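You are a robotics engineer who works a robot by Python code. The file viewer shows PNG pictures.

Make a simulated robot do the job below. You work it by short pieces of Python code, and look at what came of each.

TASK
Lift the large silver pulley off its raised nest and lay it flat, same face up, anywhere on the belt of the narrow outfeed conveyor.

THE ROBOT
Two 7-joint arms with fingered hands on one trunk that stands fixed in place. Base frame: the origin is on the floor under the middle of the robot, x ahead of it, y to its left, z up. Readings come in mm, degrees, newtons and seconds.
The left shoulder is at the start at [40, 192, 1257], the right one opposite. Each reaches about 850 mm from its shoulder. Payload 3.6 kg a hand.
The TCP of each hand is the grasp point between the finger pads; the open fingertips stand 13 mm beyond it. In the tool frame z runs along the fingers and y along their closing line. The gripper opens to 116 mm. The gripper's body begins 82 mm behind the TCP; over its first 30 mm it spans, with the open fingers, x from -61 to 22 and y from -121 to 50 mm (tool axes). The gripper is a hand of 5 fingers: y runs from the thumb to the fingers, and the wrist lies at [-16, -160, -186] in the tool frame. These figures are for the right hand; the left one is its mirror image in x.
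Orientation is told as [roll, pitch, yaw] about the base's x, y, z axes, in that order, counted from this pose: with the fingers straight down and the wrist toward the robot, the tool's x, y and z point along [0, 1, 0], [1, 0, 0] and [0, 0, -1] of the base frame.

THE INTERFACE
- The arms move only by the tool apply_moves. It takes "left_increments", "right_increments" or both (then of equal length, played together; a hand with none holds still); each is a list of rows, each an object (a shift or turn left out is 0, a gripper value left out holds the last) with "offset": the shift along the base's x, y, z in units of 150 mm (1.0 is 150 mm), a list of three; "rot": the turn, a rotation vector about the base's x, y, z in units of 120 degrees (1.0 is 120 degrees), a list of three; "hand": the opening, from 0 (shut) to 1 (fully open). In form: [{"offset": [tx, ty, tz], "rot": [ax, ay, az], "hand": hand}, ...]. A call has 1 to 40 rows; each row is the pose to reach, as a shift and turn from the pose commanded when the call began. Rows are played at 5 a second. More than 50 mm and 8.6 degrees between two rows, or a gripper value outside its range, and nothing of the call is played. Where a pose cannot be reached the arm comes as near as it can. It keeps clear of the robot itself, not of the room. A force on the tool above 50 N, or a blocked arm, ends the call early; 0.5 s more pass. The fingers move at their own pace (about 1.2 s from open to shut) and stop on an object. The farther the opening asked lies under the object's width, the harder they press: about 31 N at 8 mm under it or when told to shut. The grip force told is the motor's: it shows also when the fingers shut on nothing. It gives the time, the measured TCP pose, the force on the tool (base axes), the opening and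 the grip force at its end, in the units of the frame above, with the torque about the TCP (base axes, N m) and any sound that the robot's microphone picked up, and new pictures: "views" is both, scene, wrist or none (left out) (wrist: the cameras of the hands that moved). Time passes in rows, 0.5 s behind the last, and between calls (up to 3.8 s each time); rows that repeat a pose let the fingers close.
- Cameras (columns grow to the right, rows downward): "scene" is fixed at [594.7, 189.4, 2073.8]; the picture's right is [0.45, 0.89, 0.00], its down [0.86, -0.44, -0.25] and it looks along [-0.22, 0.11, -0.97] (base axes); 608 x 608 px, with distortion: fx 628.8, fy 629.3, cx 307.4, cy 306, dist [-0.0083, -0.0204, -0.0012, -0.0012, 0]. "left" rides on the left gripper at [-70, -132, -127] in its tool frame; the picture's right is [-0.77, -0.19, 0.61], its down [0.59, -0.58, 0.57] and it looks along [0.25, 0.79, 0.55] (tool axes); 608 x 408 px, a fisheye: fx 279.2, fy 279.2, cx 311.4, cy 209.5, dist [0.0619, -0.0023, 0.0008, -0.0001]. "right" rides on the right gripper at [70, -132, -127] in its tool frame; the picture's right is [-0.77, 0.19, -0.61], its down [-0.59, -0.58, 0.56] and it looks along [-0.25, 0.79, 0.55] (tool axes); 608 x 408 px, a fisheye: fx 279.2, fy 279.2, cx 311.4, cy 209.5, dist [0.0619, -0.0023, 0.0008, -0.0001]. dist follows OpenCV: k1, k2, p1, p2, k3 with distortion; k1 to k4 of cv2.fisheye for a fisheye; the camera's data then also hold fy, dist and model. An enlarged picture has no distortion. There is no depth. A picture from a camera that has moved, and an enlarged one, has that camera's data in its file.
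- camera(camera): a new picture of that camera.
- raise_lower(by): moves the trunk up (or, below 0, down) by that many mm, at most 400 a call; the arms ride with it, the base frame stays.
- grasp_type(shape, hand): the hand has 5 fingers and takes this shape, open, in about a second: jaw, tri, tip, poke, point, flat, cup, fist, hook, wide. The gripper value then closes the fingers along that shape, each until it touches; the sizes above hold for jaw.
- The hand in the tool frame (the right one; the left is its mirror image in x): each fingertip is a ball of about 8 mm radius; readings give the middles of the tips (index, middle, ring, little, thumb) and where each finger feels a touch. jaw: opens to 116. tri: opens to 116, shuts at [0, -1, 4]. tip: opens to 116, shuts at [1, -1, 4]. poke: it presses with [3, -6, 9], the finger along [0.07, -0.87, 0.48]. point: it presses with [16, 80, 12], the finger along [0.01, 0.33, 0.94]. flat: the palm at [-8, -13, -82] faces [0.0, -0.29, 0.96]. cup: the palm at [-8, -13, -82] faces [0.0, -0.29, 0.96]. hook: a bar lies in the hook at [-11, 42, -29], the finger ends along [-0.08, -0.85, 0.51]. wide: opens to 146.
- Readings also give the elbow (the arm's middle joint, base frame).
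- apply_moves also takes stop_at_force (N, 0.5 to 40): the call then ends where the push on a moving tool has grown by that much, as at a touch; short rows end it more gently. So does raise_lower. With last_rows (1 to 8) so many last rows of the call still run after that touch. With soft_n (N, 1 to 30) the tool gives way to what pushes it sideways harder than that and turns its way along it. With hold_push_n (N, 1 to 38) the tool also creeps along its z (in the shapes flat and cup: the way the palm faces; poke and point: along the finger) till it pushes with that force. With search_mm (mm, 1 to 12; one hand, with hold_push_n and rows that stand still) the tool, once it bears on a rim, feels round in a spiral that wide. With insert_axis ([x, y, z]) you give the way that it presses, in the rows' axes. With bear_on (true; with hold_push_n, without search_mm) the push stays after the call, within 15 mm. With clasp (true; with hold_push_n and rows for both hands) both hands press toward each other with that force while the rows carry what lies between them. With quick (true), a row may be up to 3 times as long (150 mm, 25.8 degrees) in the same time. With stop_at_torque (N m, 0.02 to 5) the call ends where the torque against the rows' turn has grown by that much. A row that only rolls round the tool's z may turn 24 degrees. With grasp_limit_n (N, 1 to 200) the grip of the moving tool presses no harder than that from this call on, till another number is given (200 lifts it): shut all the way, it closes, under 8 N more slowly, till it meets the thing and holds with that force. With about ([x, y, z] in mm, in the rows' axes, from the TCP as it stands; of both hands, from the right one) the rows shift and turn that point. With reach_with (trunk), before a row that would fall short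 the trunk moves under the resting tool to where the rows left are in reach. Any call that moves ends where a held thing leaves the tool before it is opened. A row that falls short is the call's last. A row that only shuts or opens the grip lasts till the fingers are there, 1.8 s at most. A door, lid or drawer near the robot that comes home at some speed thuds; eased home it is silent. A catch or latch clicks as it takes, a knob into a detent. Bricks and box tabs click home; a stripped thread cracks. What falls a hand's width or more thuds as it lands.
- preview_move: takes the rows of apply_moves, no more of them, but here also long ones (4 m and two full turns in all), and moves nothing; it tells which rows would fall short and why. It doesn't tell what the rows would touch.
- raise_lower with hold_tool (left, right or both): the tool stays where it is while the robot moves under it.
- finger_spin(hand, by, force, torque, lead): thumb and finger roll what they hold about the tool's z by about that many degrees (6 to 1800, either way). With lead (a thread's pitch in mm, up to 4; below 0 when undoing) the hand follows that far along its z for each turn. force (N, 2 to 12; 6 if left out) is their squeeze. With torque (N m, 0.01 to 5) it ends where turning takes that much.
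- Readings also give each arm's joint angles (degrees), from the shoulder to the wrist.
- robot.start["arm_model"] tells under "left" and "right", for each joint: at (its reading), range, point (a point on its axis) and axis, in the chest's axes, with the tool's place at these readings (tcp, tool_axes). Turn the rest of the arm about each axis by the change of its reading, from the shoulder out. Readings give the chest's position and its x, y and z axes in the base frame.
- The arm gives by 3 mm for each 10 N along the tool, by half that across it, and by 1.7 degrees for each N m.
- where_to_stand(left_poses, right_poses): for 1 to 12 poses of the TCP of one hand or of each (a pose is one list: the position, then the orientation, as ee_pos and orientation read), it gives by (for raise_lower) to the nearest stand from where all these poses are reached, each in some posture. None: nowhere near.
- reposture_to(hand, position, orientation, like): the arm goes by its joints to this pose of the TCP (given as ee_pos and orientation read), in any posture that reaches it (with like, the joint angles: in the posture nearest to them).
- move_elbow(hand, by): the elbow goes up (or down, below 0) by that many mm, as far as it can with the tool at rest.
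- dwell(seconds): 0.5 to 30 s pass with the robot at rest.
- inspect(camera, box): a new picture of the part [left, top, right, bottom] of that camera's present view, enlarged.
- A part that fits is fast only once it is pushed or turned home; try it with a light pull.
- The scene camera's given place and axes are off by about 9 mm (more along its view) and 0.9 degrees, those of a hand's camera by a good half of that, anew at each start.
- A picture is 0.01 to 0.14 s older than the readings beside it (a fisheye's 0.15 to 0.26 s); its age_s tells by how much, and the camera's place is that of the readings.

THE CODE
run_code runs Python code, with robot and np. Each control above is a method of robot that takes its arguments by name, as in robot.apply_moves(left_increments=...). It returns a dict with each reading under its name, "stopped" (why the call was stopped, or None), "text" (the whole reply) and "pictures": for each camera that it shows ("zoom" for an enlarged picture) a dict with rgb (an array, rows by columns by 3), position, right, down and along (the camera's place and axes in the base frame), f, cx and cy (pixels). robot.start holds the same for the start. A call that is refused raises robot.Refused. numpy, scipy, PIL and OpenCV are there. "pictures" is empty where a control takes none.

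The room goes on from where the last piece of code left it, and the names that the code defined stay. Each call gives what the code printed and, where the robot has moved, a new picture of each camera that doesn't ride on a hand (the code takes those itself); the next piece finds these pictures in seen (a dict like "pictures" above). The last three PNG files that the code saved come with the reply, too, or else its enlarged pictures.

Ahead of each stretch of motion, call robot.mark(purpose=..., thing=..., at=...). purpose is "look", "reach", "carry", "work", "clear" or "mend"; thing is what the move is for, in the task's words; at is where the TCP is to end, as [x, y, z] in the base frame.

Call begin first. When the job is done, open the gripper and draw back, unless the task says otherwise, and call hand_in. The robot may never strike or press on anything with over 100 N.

Request:
begin()

```text
The code runs in /workdir/runs/start0.
clock: 0.0
left_ee_pos: [402.3, 441.4, 1318.2]
left_orientation: [0.0, 0.0, 0.0]
left_ft_force: [0.3, 0.2, 0.3]
left_ft_torque: [0.0, -0.02, 0.02]
left_grip_width: 116.1
left_finger_force: 0.0
left_shape: jaw
left_fingertips: [[-9.2, 65.7, 5.4], [10.1, 65.9, 5.7], [28.1, 66.5, -0.2], [43.3, 66.2, -20.0], [-0.5, -66.8, 4.0]]
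left_joint angles: [12.6, 88.0, 45.4, 104.2, 87.5, -97.4, 15.1]
left_elbow: [77.3, 504.1, 1272.7]
right_ee_pos: [588.2, 111.5, 1318.1]
right_orientation: [0.0, 0.0, 0.0]
right_ft_force: [0.4, -0.2, -0.2]
right_ft_torque: [-0.01, -0.01, 0.0]
right_grip_width: 116.0
right_finger_force: 0.1
right_shape: jaw
right_fingertips: [[8.7, 66.1, 4.4], [-10.5, 65.9, 5.3], [-28.4, 66.5, -0.1], [-42.9, 65.8, -19.8], [0.0, -67.1, 3.7]]
right_joint angles: [107.9, 21.8, -50.4, 73.5, 51.6, -99.9, 63.9]
right_elbow: [355.5, -153.5, 1375.9]
trunk travel left (down, up): [-450.0, 312.0]
chest position: [15.7, 0.7, 1258.3]
chest axes: [[0.9987, 0.0, -0.0511], [0.0, 1.0, -0.0006], [0.0511, 0.0006, 0.9987]]
at 0 s; pictures: scene
```

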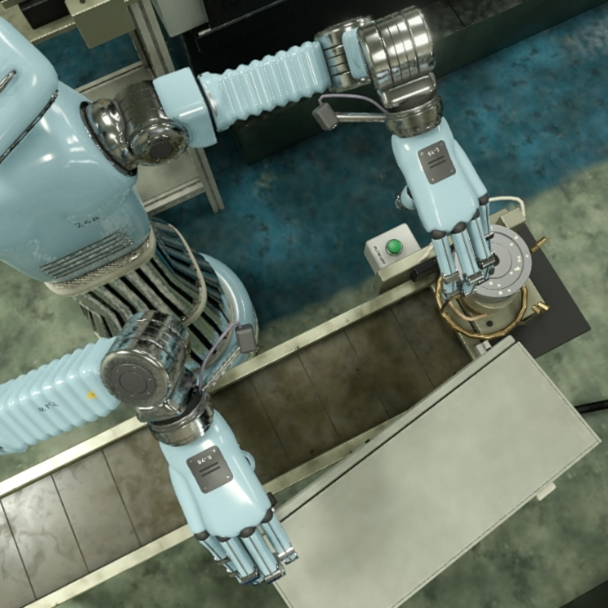

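```python
from PIL import Image
import json
def save(p,name,scale=1):
    im=Image.fromarray(np.asarray(p['rgb']).astype(np.uint8))
    if scale!=1: im=im.resize((int(im.width*scale),int(im.height*scale)),Image.LANCZOS)
    im.save(name)
print(robot.start.keys())
print({k:v for k,v in robot.start['pictures']['scene'].items() if k!='rgb'})
L=robot.camera(camera='left'); R=robot.camera(camera='right')
print(L['text'])
L0=L['pictures']['left']; R0=R['pictures']['right']
print({k:v for k,v in L0.items() if k!='rgb'})
save(L0,'l0.png',2); save(R0,'r0.png',2)
Z=robot.inspect(camera='scene',box=[400,180,600,380]); Z0=Z['pictures']['zoom']; save(Z0,'z0.png')
print({k:v for k,v in Z0.items() if k!='rgb'}, Z0['rgb'].shape)
print(robot.start['arm_model'])
```

```text
dict_keys(['stopped', 'text', 'clock', 'left_ee_pos', 'left_orientation', 'left_ft_force', 'left_ft_torque', 'left_grip_width', 'left_finger_force', 'left_shape', 'left_fingertips', 'left_joint angles', 'left_elbow', 'right_ee_pos', 'right_orientation', 'right_ft_force', 'right_ft_torque', 'right_grip_width', 'right_finger_force', 'right_shape', 'right_fingertips', 'right_joint angles', 'right_elbow', 'trunk travel left (down, up)', 'chest position', 'chest axes', 'pictures', 'arm_model'])
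{'position': array([ 594.7,  189.4, 2073.8]), 'right': array([0.4524, 0.8918, 0.    ]), 'down': array([ 0.8634, -0.438 , -0.2504]), 'along': array([-0.2233,  0.1133, -0.9681]), 'f': 628.8, 'cx': 307.4, 'cy': 306.0, 'fy': 629.3, 'dist': array([-0.0083, -0.0204, -0.0012, -0.0012,  0.    ]), 'model': 'radial', 'age_s': 0.124}
taken
{'position': array([ 269.6,  372. , 1444.2]), 'right': array([-0.1873, -0.7701, -0.6099]), 'down': array([-0.576 ,  0.5891, -0.5668]), 'along': array([ 0.7957,  0.2451, -0.5539]), 'f': 279.2, 'cx': 311.4, 'cy': 209.5, 'fy': 279.2, 'dist': array([ 0.0619, -0.0023,  0.0008, -0.0001]), 'model': 'fisheye', 'age_s': 0.177}
{'position': array([ 594.7,  189.4, 2073.8]), 'right': array([0.4524, 0.8918, 0.    ]), 'down': array([ 0.8634, -0.438 , -0.2504]), 'along': array([-0.2233,  0.1133, -0.9681]), 'f': 1898.3, 'cx': -279.9, 'cy': 382.0, 'age_s': 0.124} (608, 608, 3)
{'left': {'at': [12.63, 87.96, 45.41, 104.16, 87.49, -97.38, 15.12], 'range': [[-66.0, 170.0], [-23.0, 147.0], [-147.0, 147.0], [2.0, 144.0], [-164.0, 164.0], [-115.0, 115.0], [-172.0, 172.0]], 'point': [[19.5, 123.8, 0.1], [23.9, 191.7, 0.6], [30.6, 285.0, -1.9], [62.0, 502.3, 16.7], [114.3, 506.5, 97.8], [213.0, 455.8, 259.2], [255.7, 455.8, 224.6]], 'axis': [[0.0001, -0.9552, -0.2961], [0.9757, -0.0647, 0.2092], [-0.072, -0.997, 0.0274], [0.8401, -0.0754, -0.5372], [-0.5037, 0.2591, -0.8241], [-0.1644, -0.9653, -0.203], [-0.7763, -0.0003, 0.6303]], 'slides': [False, False, False, False, False, False, False], 'tcp': [382.4, 439.7, 81.3], 'tool_axes': [[0.0001, 1.0, 0.0005], [0.9987, -0.0001, 0.051], [0.051, 0.0005, -0.9987]]}, 'right': {'at': [107.87, 21.76, -50.44, 73.46, 51.63, -99.93, 63.94], 'range': [[-66.0, 170.0], [-23.0, 147.0], [-147.0, 147.0], [2.0, 144.0], [-164.0, 164.0], [-115.0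, 115.0], [-172.0, 172.0]], 'point': [[19.5, -125.3, 0.0], [38.6, -185.6, 25.0], [127.4, -184.3, 54.6], [330.6, -154.5, 134.5], [371.0, -80.2, 181.3], [398.2, 93.1, 268.5], [440.9, 93.1, 233.8]], 'axis': [[-0.0001, -0.9555, 0.2949], [0.3073, -0.2807, -0.9093], [0.9486, 0.014, 0.3162], [-0.2853, -0.3948, 0.8733], [0.1386, 0.8846, 0.4452], [0.5664, -0.4396, 0.6971], [0.7763, 0.0006, -0.6304]], 'slides': [False, False, False, False, False, False, False], 'tcp': [567.6, 109.4, 90.6], 'tool_axes': [[-0.0002, 1.0, 0.0006], [0.9987, 0.0002, 0.051], [0.051, 0.0006, -0.9987]]}}
at 0 s; pictures: l0.png, r0.png, z0.png
```

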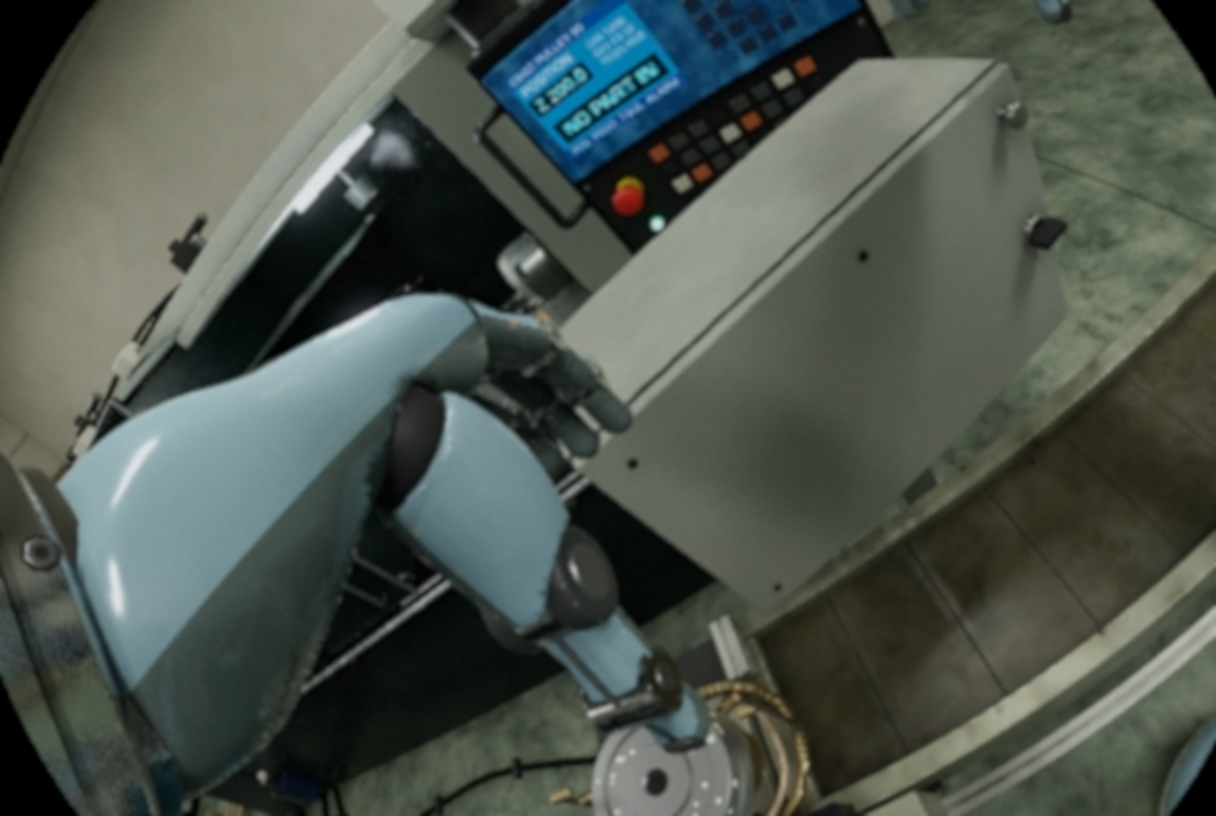

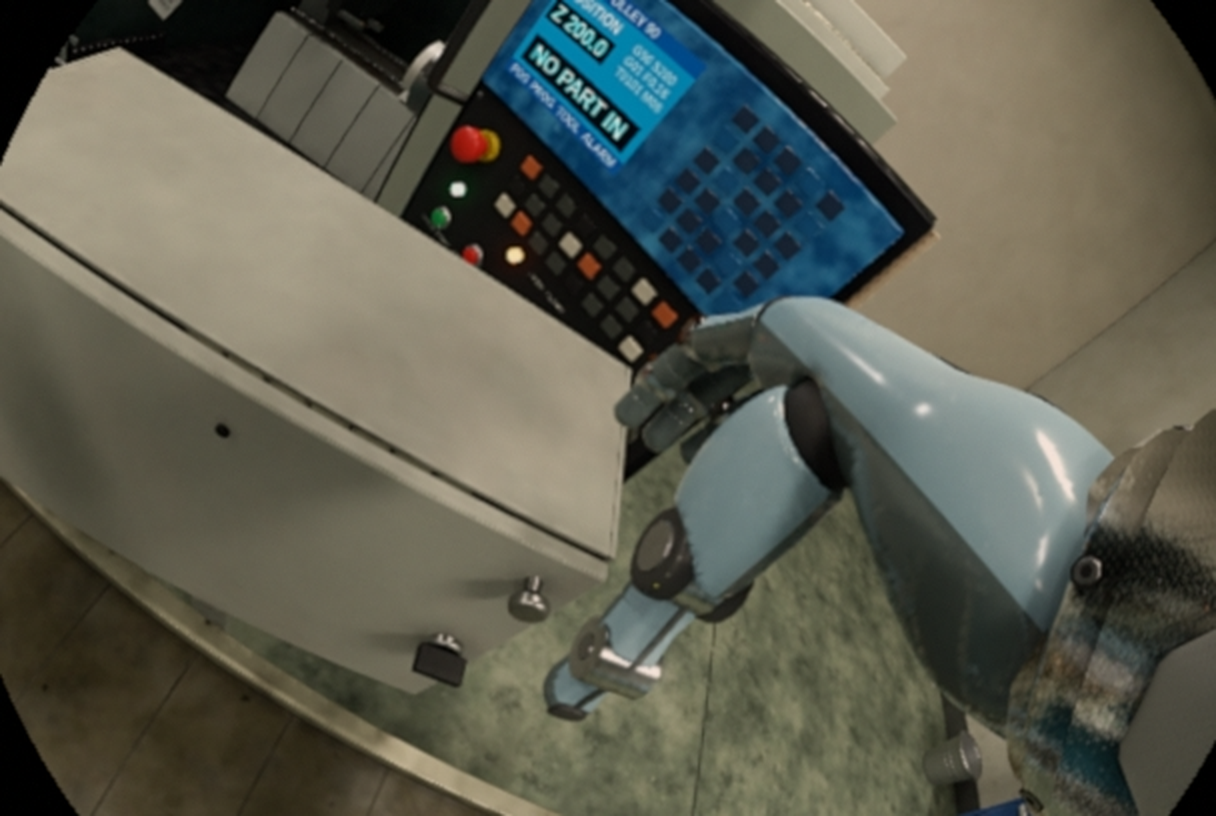

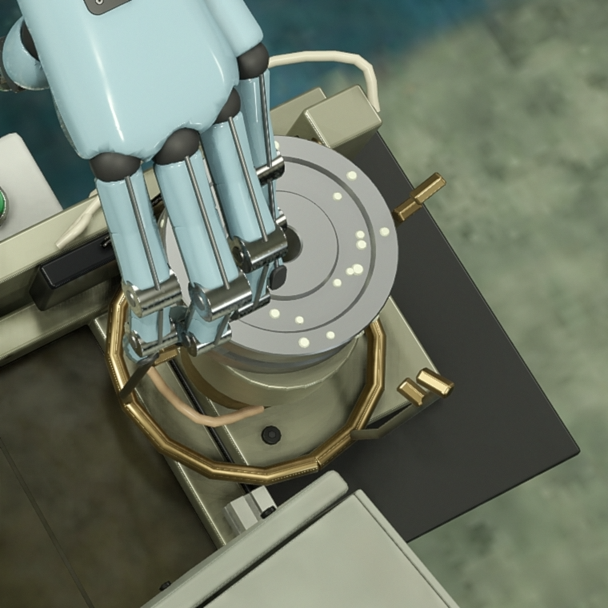

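```python
import cv2
S0=robot.start['pictures']['scene']
def ray(p,u,v):
    if p.get('model')=='fisheye':
        K=np.array([[p['f'],0,p['cx']],[0,p['fy'],p['cy']],[0,0,1]])
        xy=cv2.fisheye.undistortPoints(np.array([[[u,v]]],float),K,np.array(p['dist'],float))[0,0]
    elif p.get('model')=='radial':
        K=np.array([[p['f'],0,p['cx']],[0,p['fy'],p['cy']],[0,0,1]])
        xy=cv2.undistortPoints(np.array([[[u,v]]],float),K,np.array(p['dist'],float))[0,0]
    else:
        xy=((u-p['cx'])/p['f'],(v-p['cy'])/p.get('fy',p['f']))
    d=np.array(p['along'])+xy[0]*np.array(p['right'])+xy[1]*np.array(p['down'])
    return np.array(p['position'],float),d/np.linalg.norm(d)
def onz(p,u,v,z):
    o,d=ray(p,u,v); return o+d*(z-o[2])/d[2]
def tri(*obs):
    A=np.zeros((3,3));b=np.zeros(3);rs=[]
    for p,u,v in obs:
        o,d=ray(p,u,v);M=np.eye(3)-np.outer(d,d);A+=M;b+=M@o;rs.append((o,M))
    x=np.linalg.solve(A,b)
    return x,[round(float(np.linalg.norm(M@(x-o))),1) for o,M in rs]
def proj(p,X):
    X=np.atleast_2d(np.array(X,float))-np.array(p['position'])
    c=np.stack([X@np.array(p['right']),X@np.array(p['down']),X@np.array(p['along'])],1)
    K=np.array([[p['f'],0,p['cx']],[0,p.get('fy',p['f']),p['cy']],[0,0,1]])
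    if p.get('model')=='fisheye':
        r=np.hypot(c[:,0],c[:,1]);th=np.arctan2(r,c[:,2]);k=p['dist']
        td=th*(1+k[0]*th**2+k[1]*th**4+k[2]*th**6+k[3]*th**8)
        return np.stack([K[0,0]*td*c[:,0]/r+K[0,2],K[1,1]*td*c[:,1]/r+K[1,2]],1)
    d=np.array(p['dist'],float) if p.get('model')=='radial' else np.zeros(5)
    return cv2.projectPoints(c,np.zeros(3),np.zeros(3),K,d)[0][:,0]
np.set_printoptions(precision=1,suppress=True)
Z1=robot.inspect(camera='scene',box=[450,215,550,315])['pictures']['zoom']; save(Z1,'z1.png',1.5)
Z2=robot.inspect(camera='left',box=[270,288,430,408])['pictures']['zoom']; save(Z2,'z2.png',1.5)
print({k:v for k,v in Z2.items() if k!='rgb'}, Z2['rgb'].shape)
save(S0,'s0.png',2)
print(tri((S0,400+283*200/608,180+243*200/608),(L0,656/2,781/2)))
```

```text
{'position': array([ 269.6,  372. , 1444.2]), 'right': array([-0.2, -0.8, -0.6]), 'down': array([-0.6,  0.6, -0.6]), 'along': array([ 0.8,  0.2, -0.6]), 'f': 869.6, 'cx': 150.9, 'cy': -204.1, 'age_s': 0.177} (608, 608, 3)
(array([ 424.5,  645.5, 1007.8]), [3.1, 3.1])
at 0 s; pictures: z1.png, z2.png, s0.png
```

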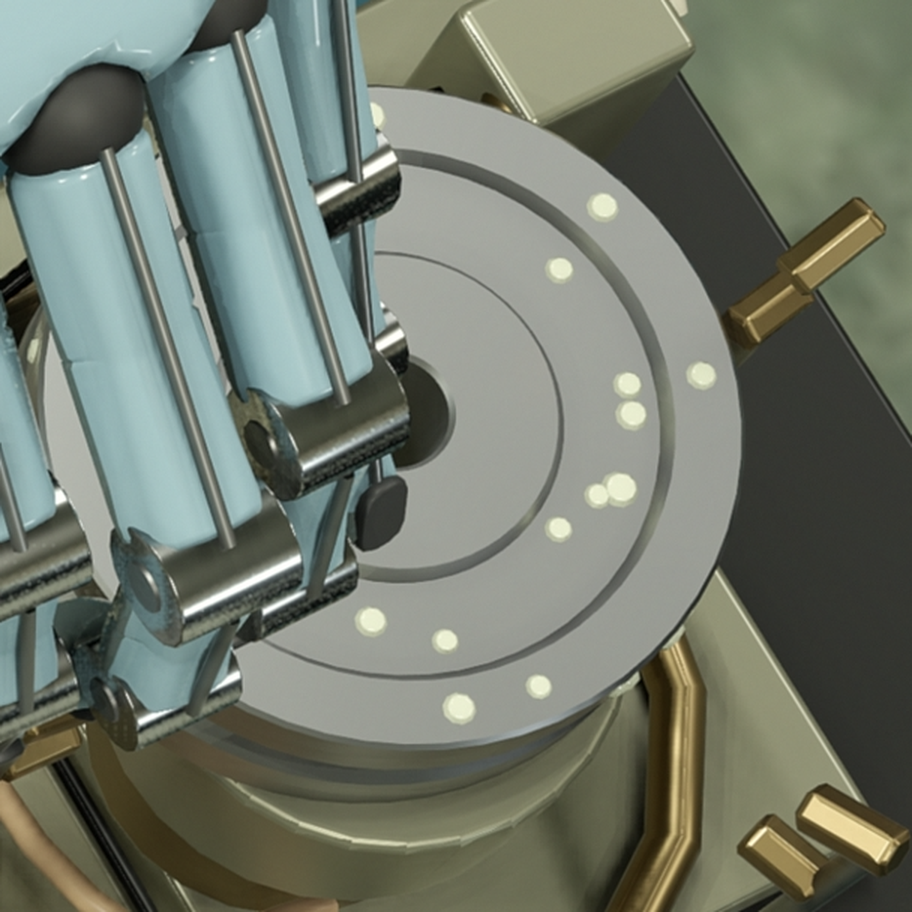

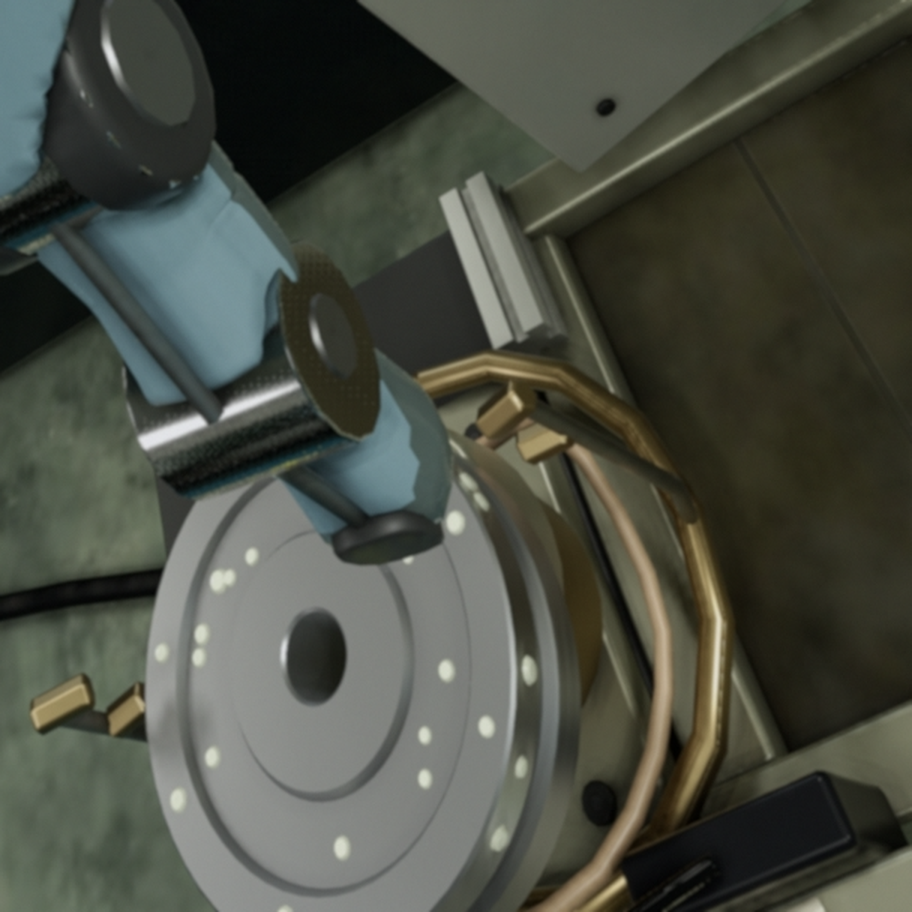

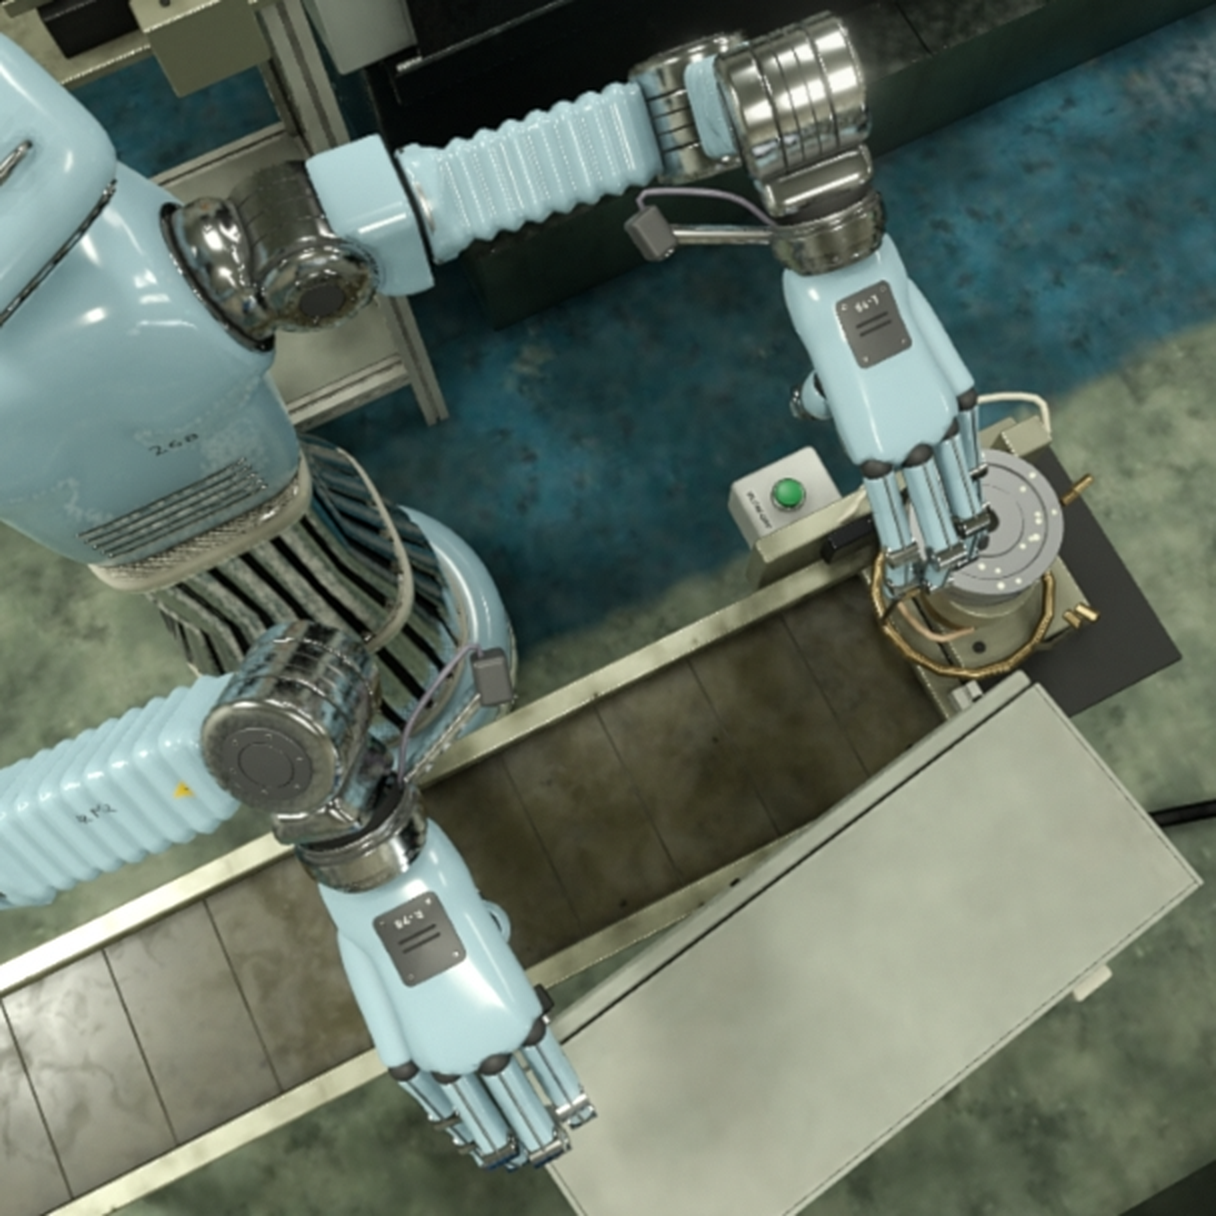

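```python
def zz(p,u,v,s=1.5): return (p,(u+0.5)/s-0.5,(v+0.5)/s-0.5)
pairs=[((603,206),(178,800)),((560,269),(212,757)),((702,375),(161,652)),((627,385),(199,657)),((631,413),(202,634)),((620,488),(218,581)),((597,495),(229,578)),((558,528),(252,555)),((378,115),(285,910)),((403,413),(314,656))]
for a,b in pairs: print(tri(zz(Z1,*a),zz(Z2,*b)))
def fitc(P):
    P=np.array(P)[:,:2];A=np.c_[2*P,np.ones(len(P))];s=np.linalg.lstsq(A,(P**2).sum(1),rcond=None)[0]
    r=np.sqrt(s[2]+s[0]**2+s[1]**2);return s[:2],r,np.linalg.norm(P-s[:2],axis=1)-r
rim1=[(385,86),(470,100),(560,137),(640,197),(700,280),(735,370),(742,440),(725,540),(680,625),(600,695),(500,738),(400,745),(300,728),(45,400)]
rim2=[(147,680),(155,600),(185,520),(160,800),(205,885),(512,650),(505,560),(510,740),(480,850),(440,905)]
for z in (990,1000,1010,1020):
    print(z,fitc([onz(*zz(Z1,*q),z) for q in rim1])[:2],fitc([onz(*zz(Z2,*q),z) for q in rim2])[:2])
Z3=robot.inspect(camera='scene',box=[340,180,600,440])['pictures']['zoom']; save(Z3,'z3.png',1.5)
Z4=robot.inspect(camera='left',box=[330,170,608,408])['pictures']['zoom']; save(Z4,'z4.png',1.5)
Z5=robot.inspect(camera='right',box=[0,150,300,408])['pictures']['zoom']; save(Z5,'z5.png',1.5)
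```

```text
(array([ 405.7,  708.4, 1005.4]), [0.9, 0.9])
(array([ 412.9,  694.5, 1002.8]), [1.4, 1.4])
(array([ 445.7,  704.2, 1010.5]), [1.3, 1.3])
(array([ 440.3,  691.8, 1006.1]), [1.6, 1.6])
(array([ 445.8,  688.6, 1007.1]), [1.9, 1.9])
(array([ 458.2,  677.8, 1008.1]), [2.1, 2.1])
(array([ 457.4,  673.1, 1008. ]), [2.1, 2.1])
(array([ 460. ,  661.7, 1008.9]), [2.7, 2.7])
(array([ 368.8,  678.6, 1000.8]), [2.8, 2.8])
(array([ 425.2,  649.1, 1003. ]), [3.1, 3.1])
990 (array([420.7, 656.4]), np.float64(69.61698834599845)) (array([431.6, 651.9]), np.float64(76.57925424128797))
1000 (array([422.3, 652.1]), np.float64(68.97464669305673)) (array([428.1, 645.8]), np.float64(74.89322926899274))
1010 (array([423.9, 647.8]), np.float64(68.33230504011836)) (array([424.5, 639.6]), np.float64(73.20720429669815))
1020 (array([425.5, 643.5]), np.float64(67.68996338716924)) (array([420.9, 633.4]), np.float64(71.5211793244002))
at 0 s; pictures: z3.png, z4.png, z5.png
```

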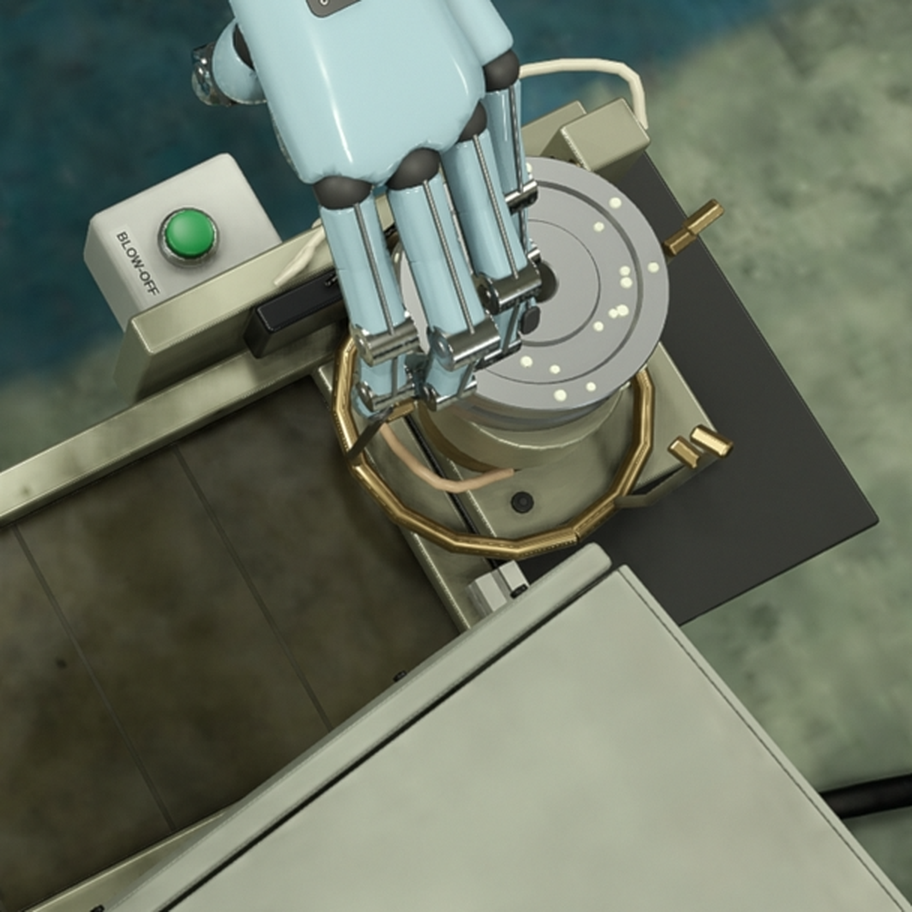

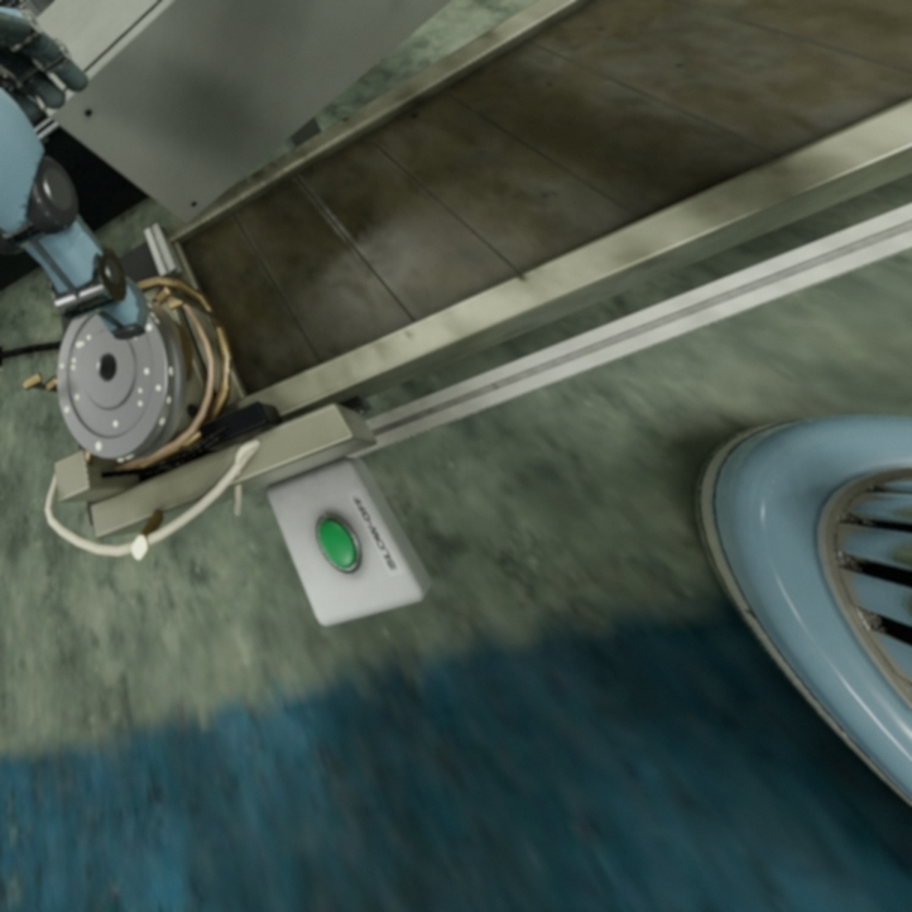

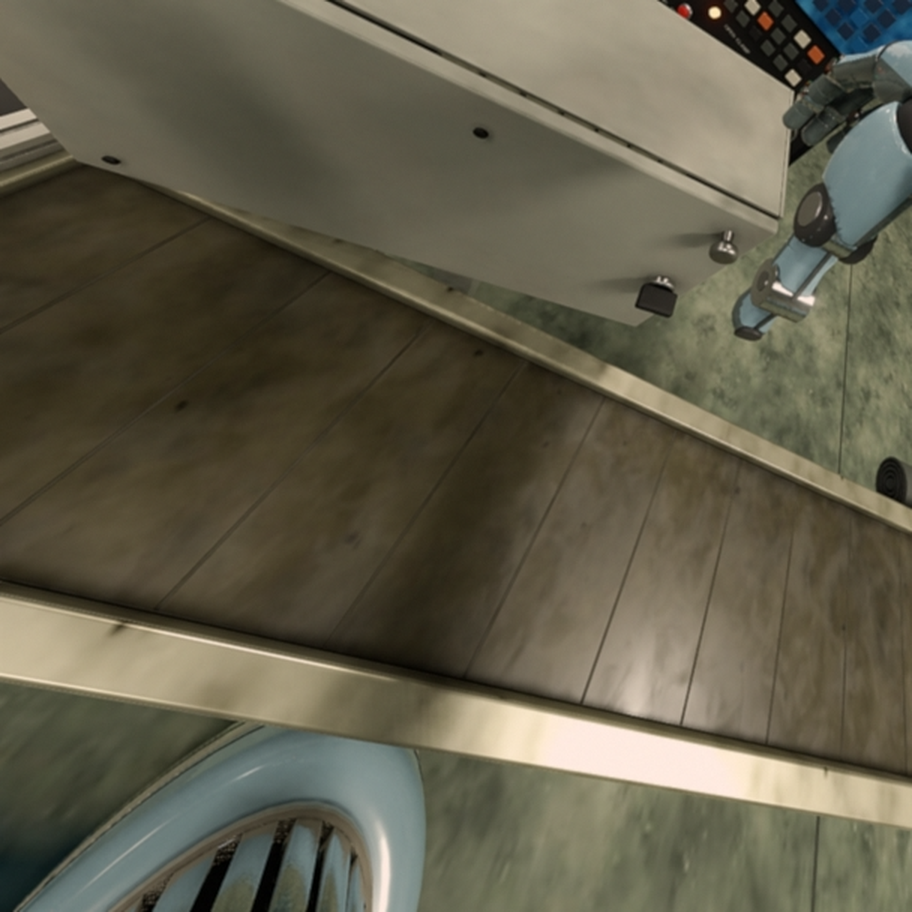

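```python
Z6=robot.inspect(camera='scene',box=[200,380,428,608])['pictures']['zoom']; save(Z6,'z6.png',1.5)
Z7=robot.inspect(camera='left',box=[400,0,600,200])['pictures']['zoom']; save(Z7,'z7.png',1.5)
Z8=robot.inspect(camera='right',box=[170,150,370,380])['pictures']['zoom']; save(Z8,'z8.png',1.5)
# scale match of the drop pattern
from scipy.spatial.distance import pdist
for z in (1000,1020,1040,1060):
    a=np.array([onz(*zz(Z1,*p[0]),z) for p in pairs[:9]]);b=np.array([onz(*zz(Z2,*p[1]),z) for p in pairs[:9]])
    print(z,(pdist(a)@pdist(b))/(pdist(b)@pdist(b)),np.abs(pdist(a)-pdist(b)).max(),(a-b).mean(0))
```

```text
1000 0.9472534162189572 5.896558315382251 [-4.7  2.4  0. ]
1020 0.9734392756027276 3.6810791548627293 [5.8 7.3 0. ]
1040 1.0022165114717783 2.5527409855326937 [16.4 12.3  0. ]
1060 1.0339898156249574 4.420800168674759 [26.9 17.2  0. ]
at 0 s; pictures: z6.png, z7.png, z8.png
```

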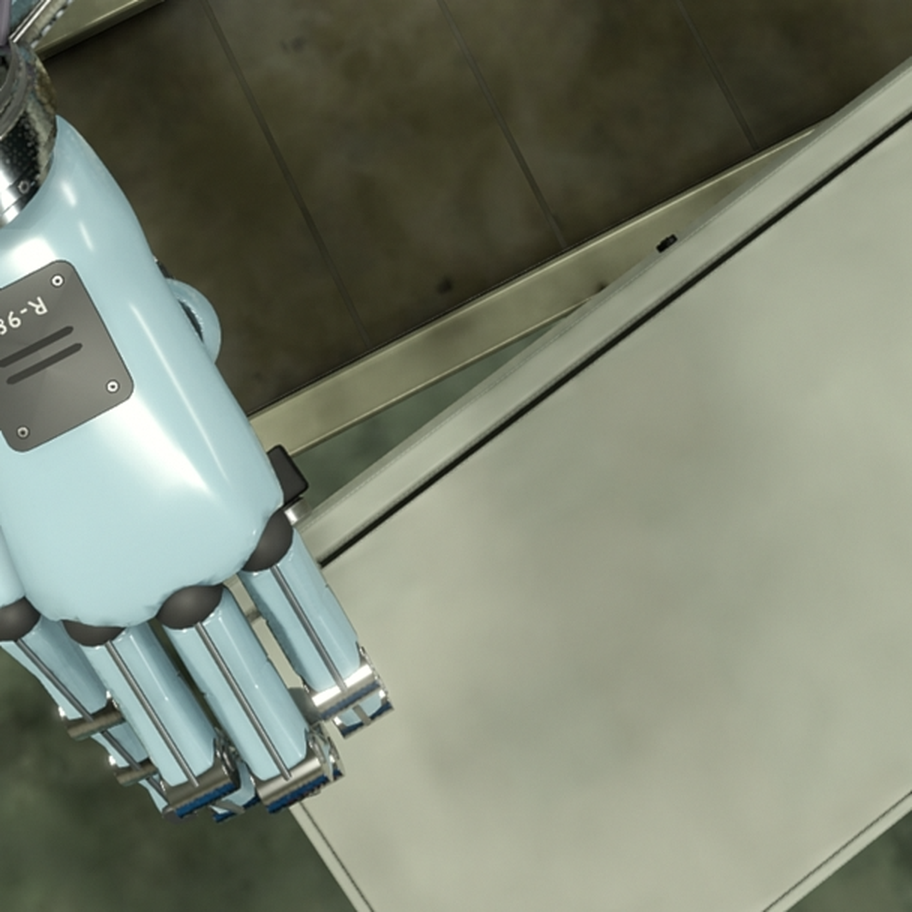

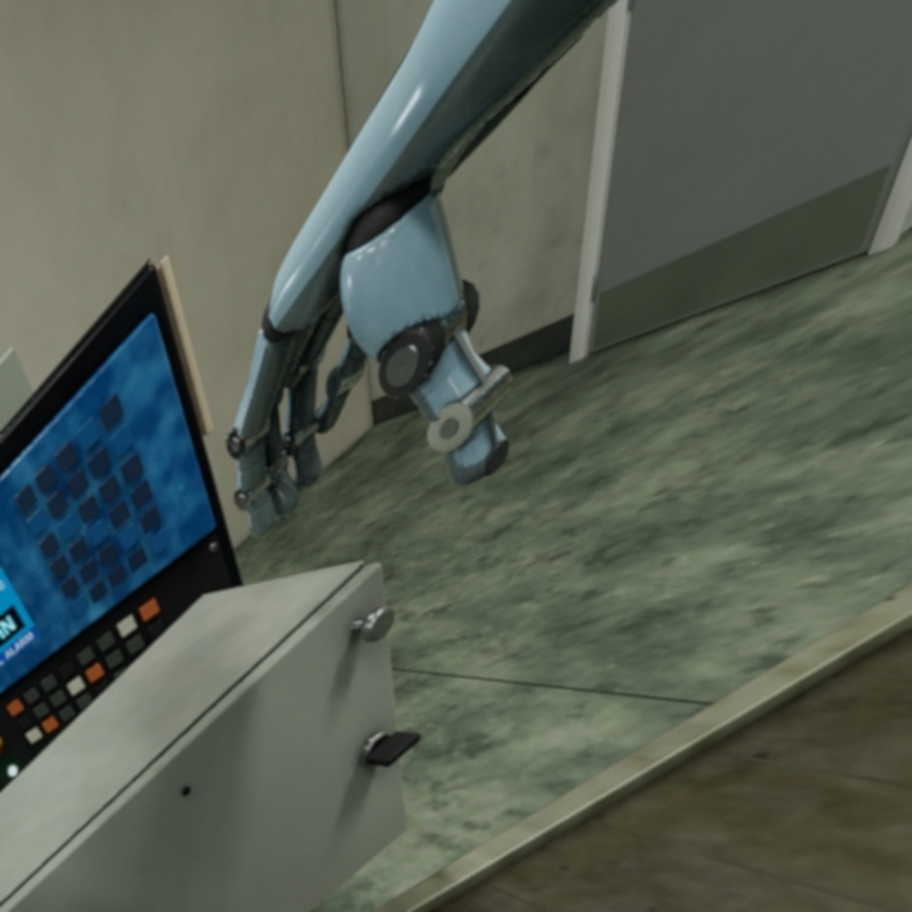

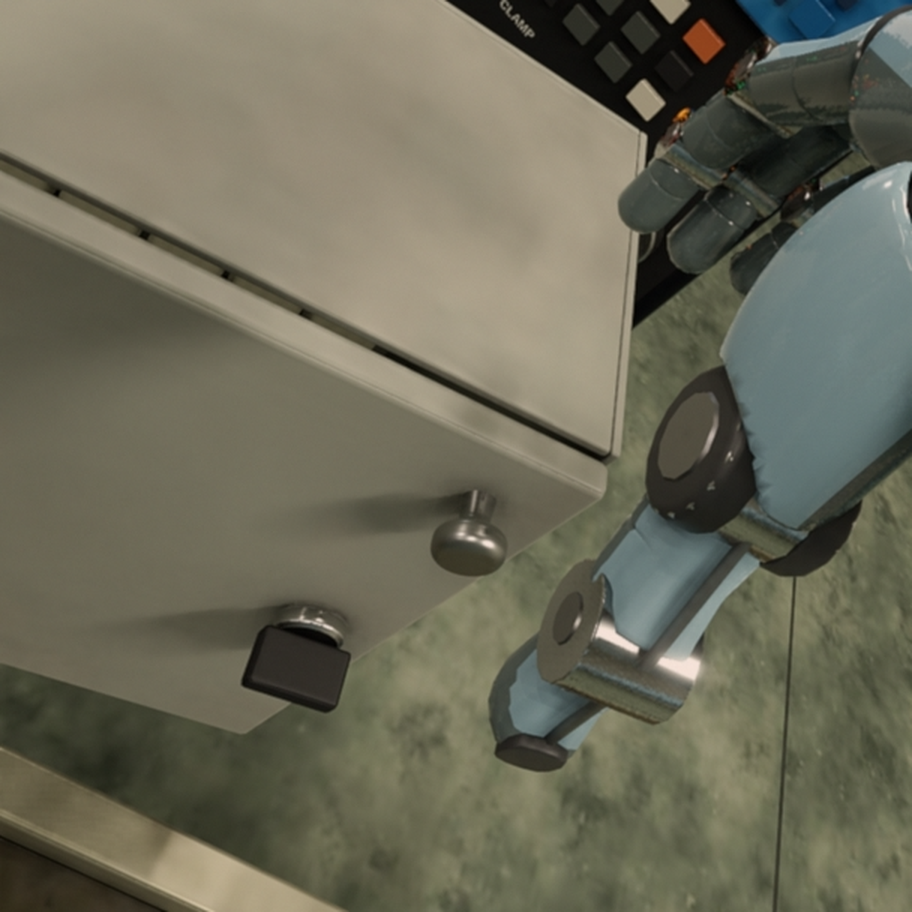

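```python
from scipy.optimize import least_squares
from scipy.spatial.transform import Rotation as Rot
def adj(p,x):
    # x: 3 shift (camera axes, mm), 3 rot (camera axes, deg)
    B=np.stack([p['right'],p['down'],p['along']],1).astype(float)
    U,_,Vt=np.linalg.svd(B);B=U@Vt
    B2=B@Rot.from_rotvec(np.radians(x[3:])).as_matrix()
    q=dict(p);q['position']=np.array(p['position'])+B@x[:3];q['right'],q['down'],q['along']=B2.T
    return q
def O(c,p,u,v,s=1.5,sig=0.15): 
    _,a,b=zz(p,u,v,s);return (c,p,a,b,sig)
pts={}
for i,(a,b) in enumerate(pairs[:9]): pts['d%d'%i]=[O('s',Z1,*a,sig=.03),O('l',Z2,*b,sig=.06)]
pts['A']=[O('s',Z6,667,243,sig=.08),O('l',Z7,186,791),O('r',Z5,481,132)]
pts['B']=[O('s',Z3,520,591,sig=.08),O('l',Z4,88,113)]
pts['C']=[O('s',Z3,399,677,sig=.08),O('l',Z2,605,106),O('r',Z5,112,160)]
pts['doorTR']=[O('l',Z7,380,566,sig=.3),O('r',Z8,603,490,sig=.3)]
pts['knob']=[O('l',Z7,376,625,sig=.3),O('r',Z8,468,548,sig=.3)]
pts['doorBR']=[O('l',Z7,403,828,sig=.3),O('r',Z8,245,732,sig=.3)]
pts['backR']=[O('l',Z7,203,594,sig=.3),O('r',Z8,645,134,sig=.3)]
pts['backL']=[O('s',S0,1203,881,2),O('r',R0,120,48,2,sig=.4)]
pts['b1']=[O('s',Z6,445,286,sig=.06),O('r',Z5,478,352)]
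pts['b2']=[O('s',Z3,61,664,sig=.06),O('r',Z5,181,405)]
pts['b3']=[O('s',Z6,294,44,sig=.1),O('r',Z5,350,540,sig=.3)]
pts['rail']=[O('s',S0,597,695,2),O('r',Z5,120,627),O('l',Z4,520,274,sig=.3)]
pts['rail2']=[O('s',Z6,600,289,sig=.1),O('r',Z5,452,289)]
pts['button']=[O('s',Z3,190,234,sig=.08),O('l',Z4,338,542,sig=.2)]
known=[(np.array([521.1,111.5,1314.4]),O('l',Z7,475,462,sig=.4)),(np.array([654.3,120.2,1313.7]),O('l',Z7,261,522,sig=.3)),
 (np.array([654.3,120.2,1313.7]),O('r',Z8,641,208,sig=.4)),(np.array([468.0,432.2,1312.8]),O('l',L0,616,413,2,sig=.5))]
def angres(X,o,C):
    c,p,u,v,sig=o;q=adj(p,C[c]);oo,d=ray(q,u,v);w=X-oo;w/=np.linalg.norm(w)
    return np.degrees(np.cross(d,w))/sig
def solve(pts,known,planes=[]):
    names=list(pts);X0=np.array([tri(*[(o[1],o[2],o[3]) for o in pts[n]])[0] for n in names])
    def f(x):
        C={'s':x[:6],'l':x[6:12],'r':x[12:18]};X=x[18:].reshape(-1,3);r=[]
        r+=[C['s']/np.array([4,4,8,.55,.55,.55]),C['l']/np.array([3,3,3,.3,.3,.3]),C['r']/np.array([3,3,3,.3,.3,.3])]
        for n,P in zip(names,X):
            for o in pts[n]: r.append(angres(P,o,C))
        for P,o in known: r.append(angres(P,o,C))
        for pl,sg in planes:
            z=np.array([X[names.index(n),2] for n in pl]);r.append((z-z.mean())/sg)
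        return np.concatenate(r)
    s=least_squares(f,np.r_[np.zeros(18),X0.ravel()],loss='soft_l1')
    C={'s':s.x[:6],'l':s.x[6:12],'r':s.x[12:18]};X=dict(zip(names,s.x[18:].reshape(-1,3)))
    return C,X,s
planes=[(['d1','d3','d4','d5','d6','d7'],.4),(['d0','d2','d8'],.4),(['b1','b2','b3'],.5),(['rail','rail2'],.5),(['A','B'],.5),(['doorTR','backR','backL'],2)]
C,X,s=solve(pts,known,planes)
np.set_printoptions(precision=2,suppress=True)
print(C,s.cost)
for n in X: print(n,X[n],[round(float(np.linalg.norm(angres(X[n],o,C))),1) for o in pts[n]])
print([round(float(np.linalg.norm(angres(P,o,C))),1) for P,o in known])
z=X['d0'][2]
print(fitc([onz(*zz(adj(Z1,C['s']),*q),z) for q in rim1]),fitc([onz(*zz(adj(Z2,C['l']),*q),z) for q in rim2]))
```

```text
{'s': array([-2.05, -0.75, -5.55,  0.13, -0.89, -0.34]), 'l': array([-0.64, -1.26,  3.9 ,  0.13,  0.07, -0.06]), 'r': array([ 1.09, -0.24, -3.24,  0.03,  0.01, -0.2 ])} 11.077233589109287
d0 [ 398.21  675.49 1045.26] [0.4, 0.3]
d1 [ 405.05  662.98 1042.14] [0.3, 0.2]
d2 [ 436.21  674.59 1045.31] [0.3, 0.3]
d3 [ 430.98  662.28 1042.15] [0.3, 0.3]
d4 [ 436.34  659.87 1042.18] [0.1, 0.1]
d5 [ 448.17  650.31 1042.16] [0.2, 0.2]
d6 [ 447.38  645.78 1042.16] [0.3, 0.3]
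d7 [ 449.97  635.51 1042.19] [0.2, 0.2]
d8 [ 363.91  644.67 1045.33] [2.9, 1.4]
A [ 590.27  265.86 1210.56] [0.7, 1.0, 0.1]
B [ 555.87  477.66 1210.86] [0.7, 1.1]
C [555.83 476.01 986.09] [0.1, 0.3, 0.3]
doorTR [ 622.98   73.15 1245.54] [1.1, 0.4]
knob [ 602.98   95.36 1216.87] [0.1, 0.0]
doorBR [625.49  71.99 966.33] [0.0, 0.0]
backR [ 798.85   98.19 1246.52] [0.9, 0.3]
backL [ 726.27  534.55 1246.01] [0.2, 0.3]
b1 [561.45 194.44 890.17] [0.2, 0.2]
b2 [464.08 340.32 890.17] [0.1, 0.1]
b3 [428.79 180.17 890.17] [0.2, 0.3]
rail [377.96 255.96 911.85] [0.5, 0.1, 0.3]
rail2 [594.73 256.15 911.86] [0.3, 0.2]
button [269.74 527.46 864.15] [0.6, 0.7]
[0.6, 0.6, 0.8, 0.2]
(array([416.2, 618.3]), np.float64(66.11048036571388), array([ 0.11,  0.  ,  0.12,  0.28, -0.21, -0.1 , -0.23, -0.17,  0.16,
       -0.04,  0.27, -0.11,  0.17, -0.26])) (array([416.27, 616.71]), np.float64(66.98913200094795), array([-0.28,  0.53, -0.24,  0.51, -0.85, -1.54,  1.07, -0.59,  0.91,
        0.44]))
at 0 s; pictures: none, as the robot has not moved
```

```python
aS=lambda p:adj(p,C['s']); aL=lambda p:adj(p,C['l']); aR=lambda p:adj(p,C['r'])
T=lambda *o:tri(*o)
print('nozzle left tip',T(zz(aS(Z1),838,245),zz(aL(Z2),60,703)))
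print('nozzle left low',T(zz(aS(Z1),768,310),zz(aL(Z2),128,708)))
print('bracket top',T(zz(aS(Z3),604,133),zz(aL(Z4),70,478)))
print('bar corner',T(zz(aS(Z3),132,320),zz(aL(Z4),362,446)),T(zz(aS(Z3),152,355),zz(aL(Z4),337,405)))
print('black end',T(zz(aS(Z3),262,318),zz(aL(Z4),268,410)))
print('nozzle right',T(zz(aS(Z3),400,408),zz(aL(Z2),505,415)),T(zz(aS(Z3),400,408),zz(aL(Z2),543,440)))
print('post',T(zz(aS(Z3),495,590),zz(aL(Z2),470,185)))
for q in [(0,1002),(420,795),(780,610),(865,568)]: print('near',onz(*zz(aS(S0),*q,2),890),onz(*zz(aS(S0),*q,2),912))
for q in [(40,1208),(375,1045),(530,965),(780,835)]: print('far',onz(*zz(aS(S0),*q,2),890),onz(*zz(aS(S0),*q,2),912))
print('belt end',onz(*zz(aS(Z3),312,375),890),onz(*zz(aS(Z3),460,630),890))
print('door corner',onz(*zz(aS(Z3),592,543),1246))
Z9=robot.inspect(camera='left',box=[335,345,405,408])['pictures']['zoom']; save(Z9,'z9.png',1.5)
Z10=robot.inspect(camera='scene',box=[455,265,555,365])['pictures']['zoom']; save(Z10,'z10.png',1.5)
Z11=robot.inspect(camera='left',box=[300,350,440,408])['pictures']['zoom']; save(Z11,'z11.png',1.5)
```

```text
nozzle left tip (array([ 428.7 ,  700.88, 1065.99]), [0.0, 0.0])
nozzle left low (array([ 429.31,  696.43, 1037.73]), [0.3, 0.3])
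bracket top (array([ 356.21,  706.03, 1012.81]), [0.8, 0.8])
bar corner (array([314.97, 456.54, 923.42]), [2.9, 2.9]) (array([341.72, 453.93, 940.32]), [1.8, 1.8])
black end (array([353.81, 511.36, 956.72]), [2.9, 2.9])
nozzle right (array([ 444.18,  526.25, 1055.57]), [3.1, 3.1]) (array([ 441.76,  529.3 , 1034.98]), [0.4, 0.4])
post (array([ 540.31,  530.95, 1012.81]), [1.6, 1.6])
near [ 387.61 -355.35  890.  ] [ 391.44 -345.31  912.  ]
near [385.99  66.89 890.  ] [389.84  69.12 912.  ]
near [378.51 455.87 890.  ] [382.5 450.9 912. ]
near [378.26 550.9  890.  ] [382.26 544.17 912.  ]
far [ 568.63 -382.73  890.  ] [ 569.1  -372.19  912.  ]
far [573.   -61.37 890.  ] [573.39 -56.77 912.  ]
far [571.99  93.74 890.  ] [572.41  95.47 912.  ]
far [569.97 353.23 890.  ] [570.42 350.16 912.  ]
belt end [381.59 542.66 890.  ] [544.67 544.03 890.  ]
door corner [ 552.74  499.88 1246.  ]
at 0 s; pictures: z9.png, z10.png, z11.png
```

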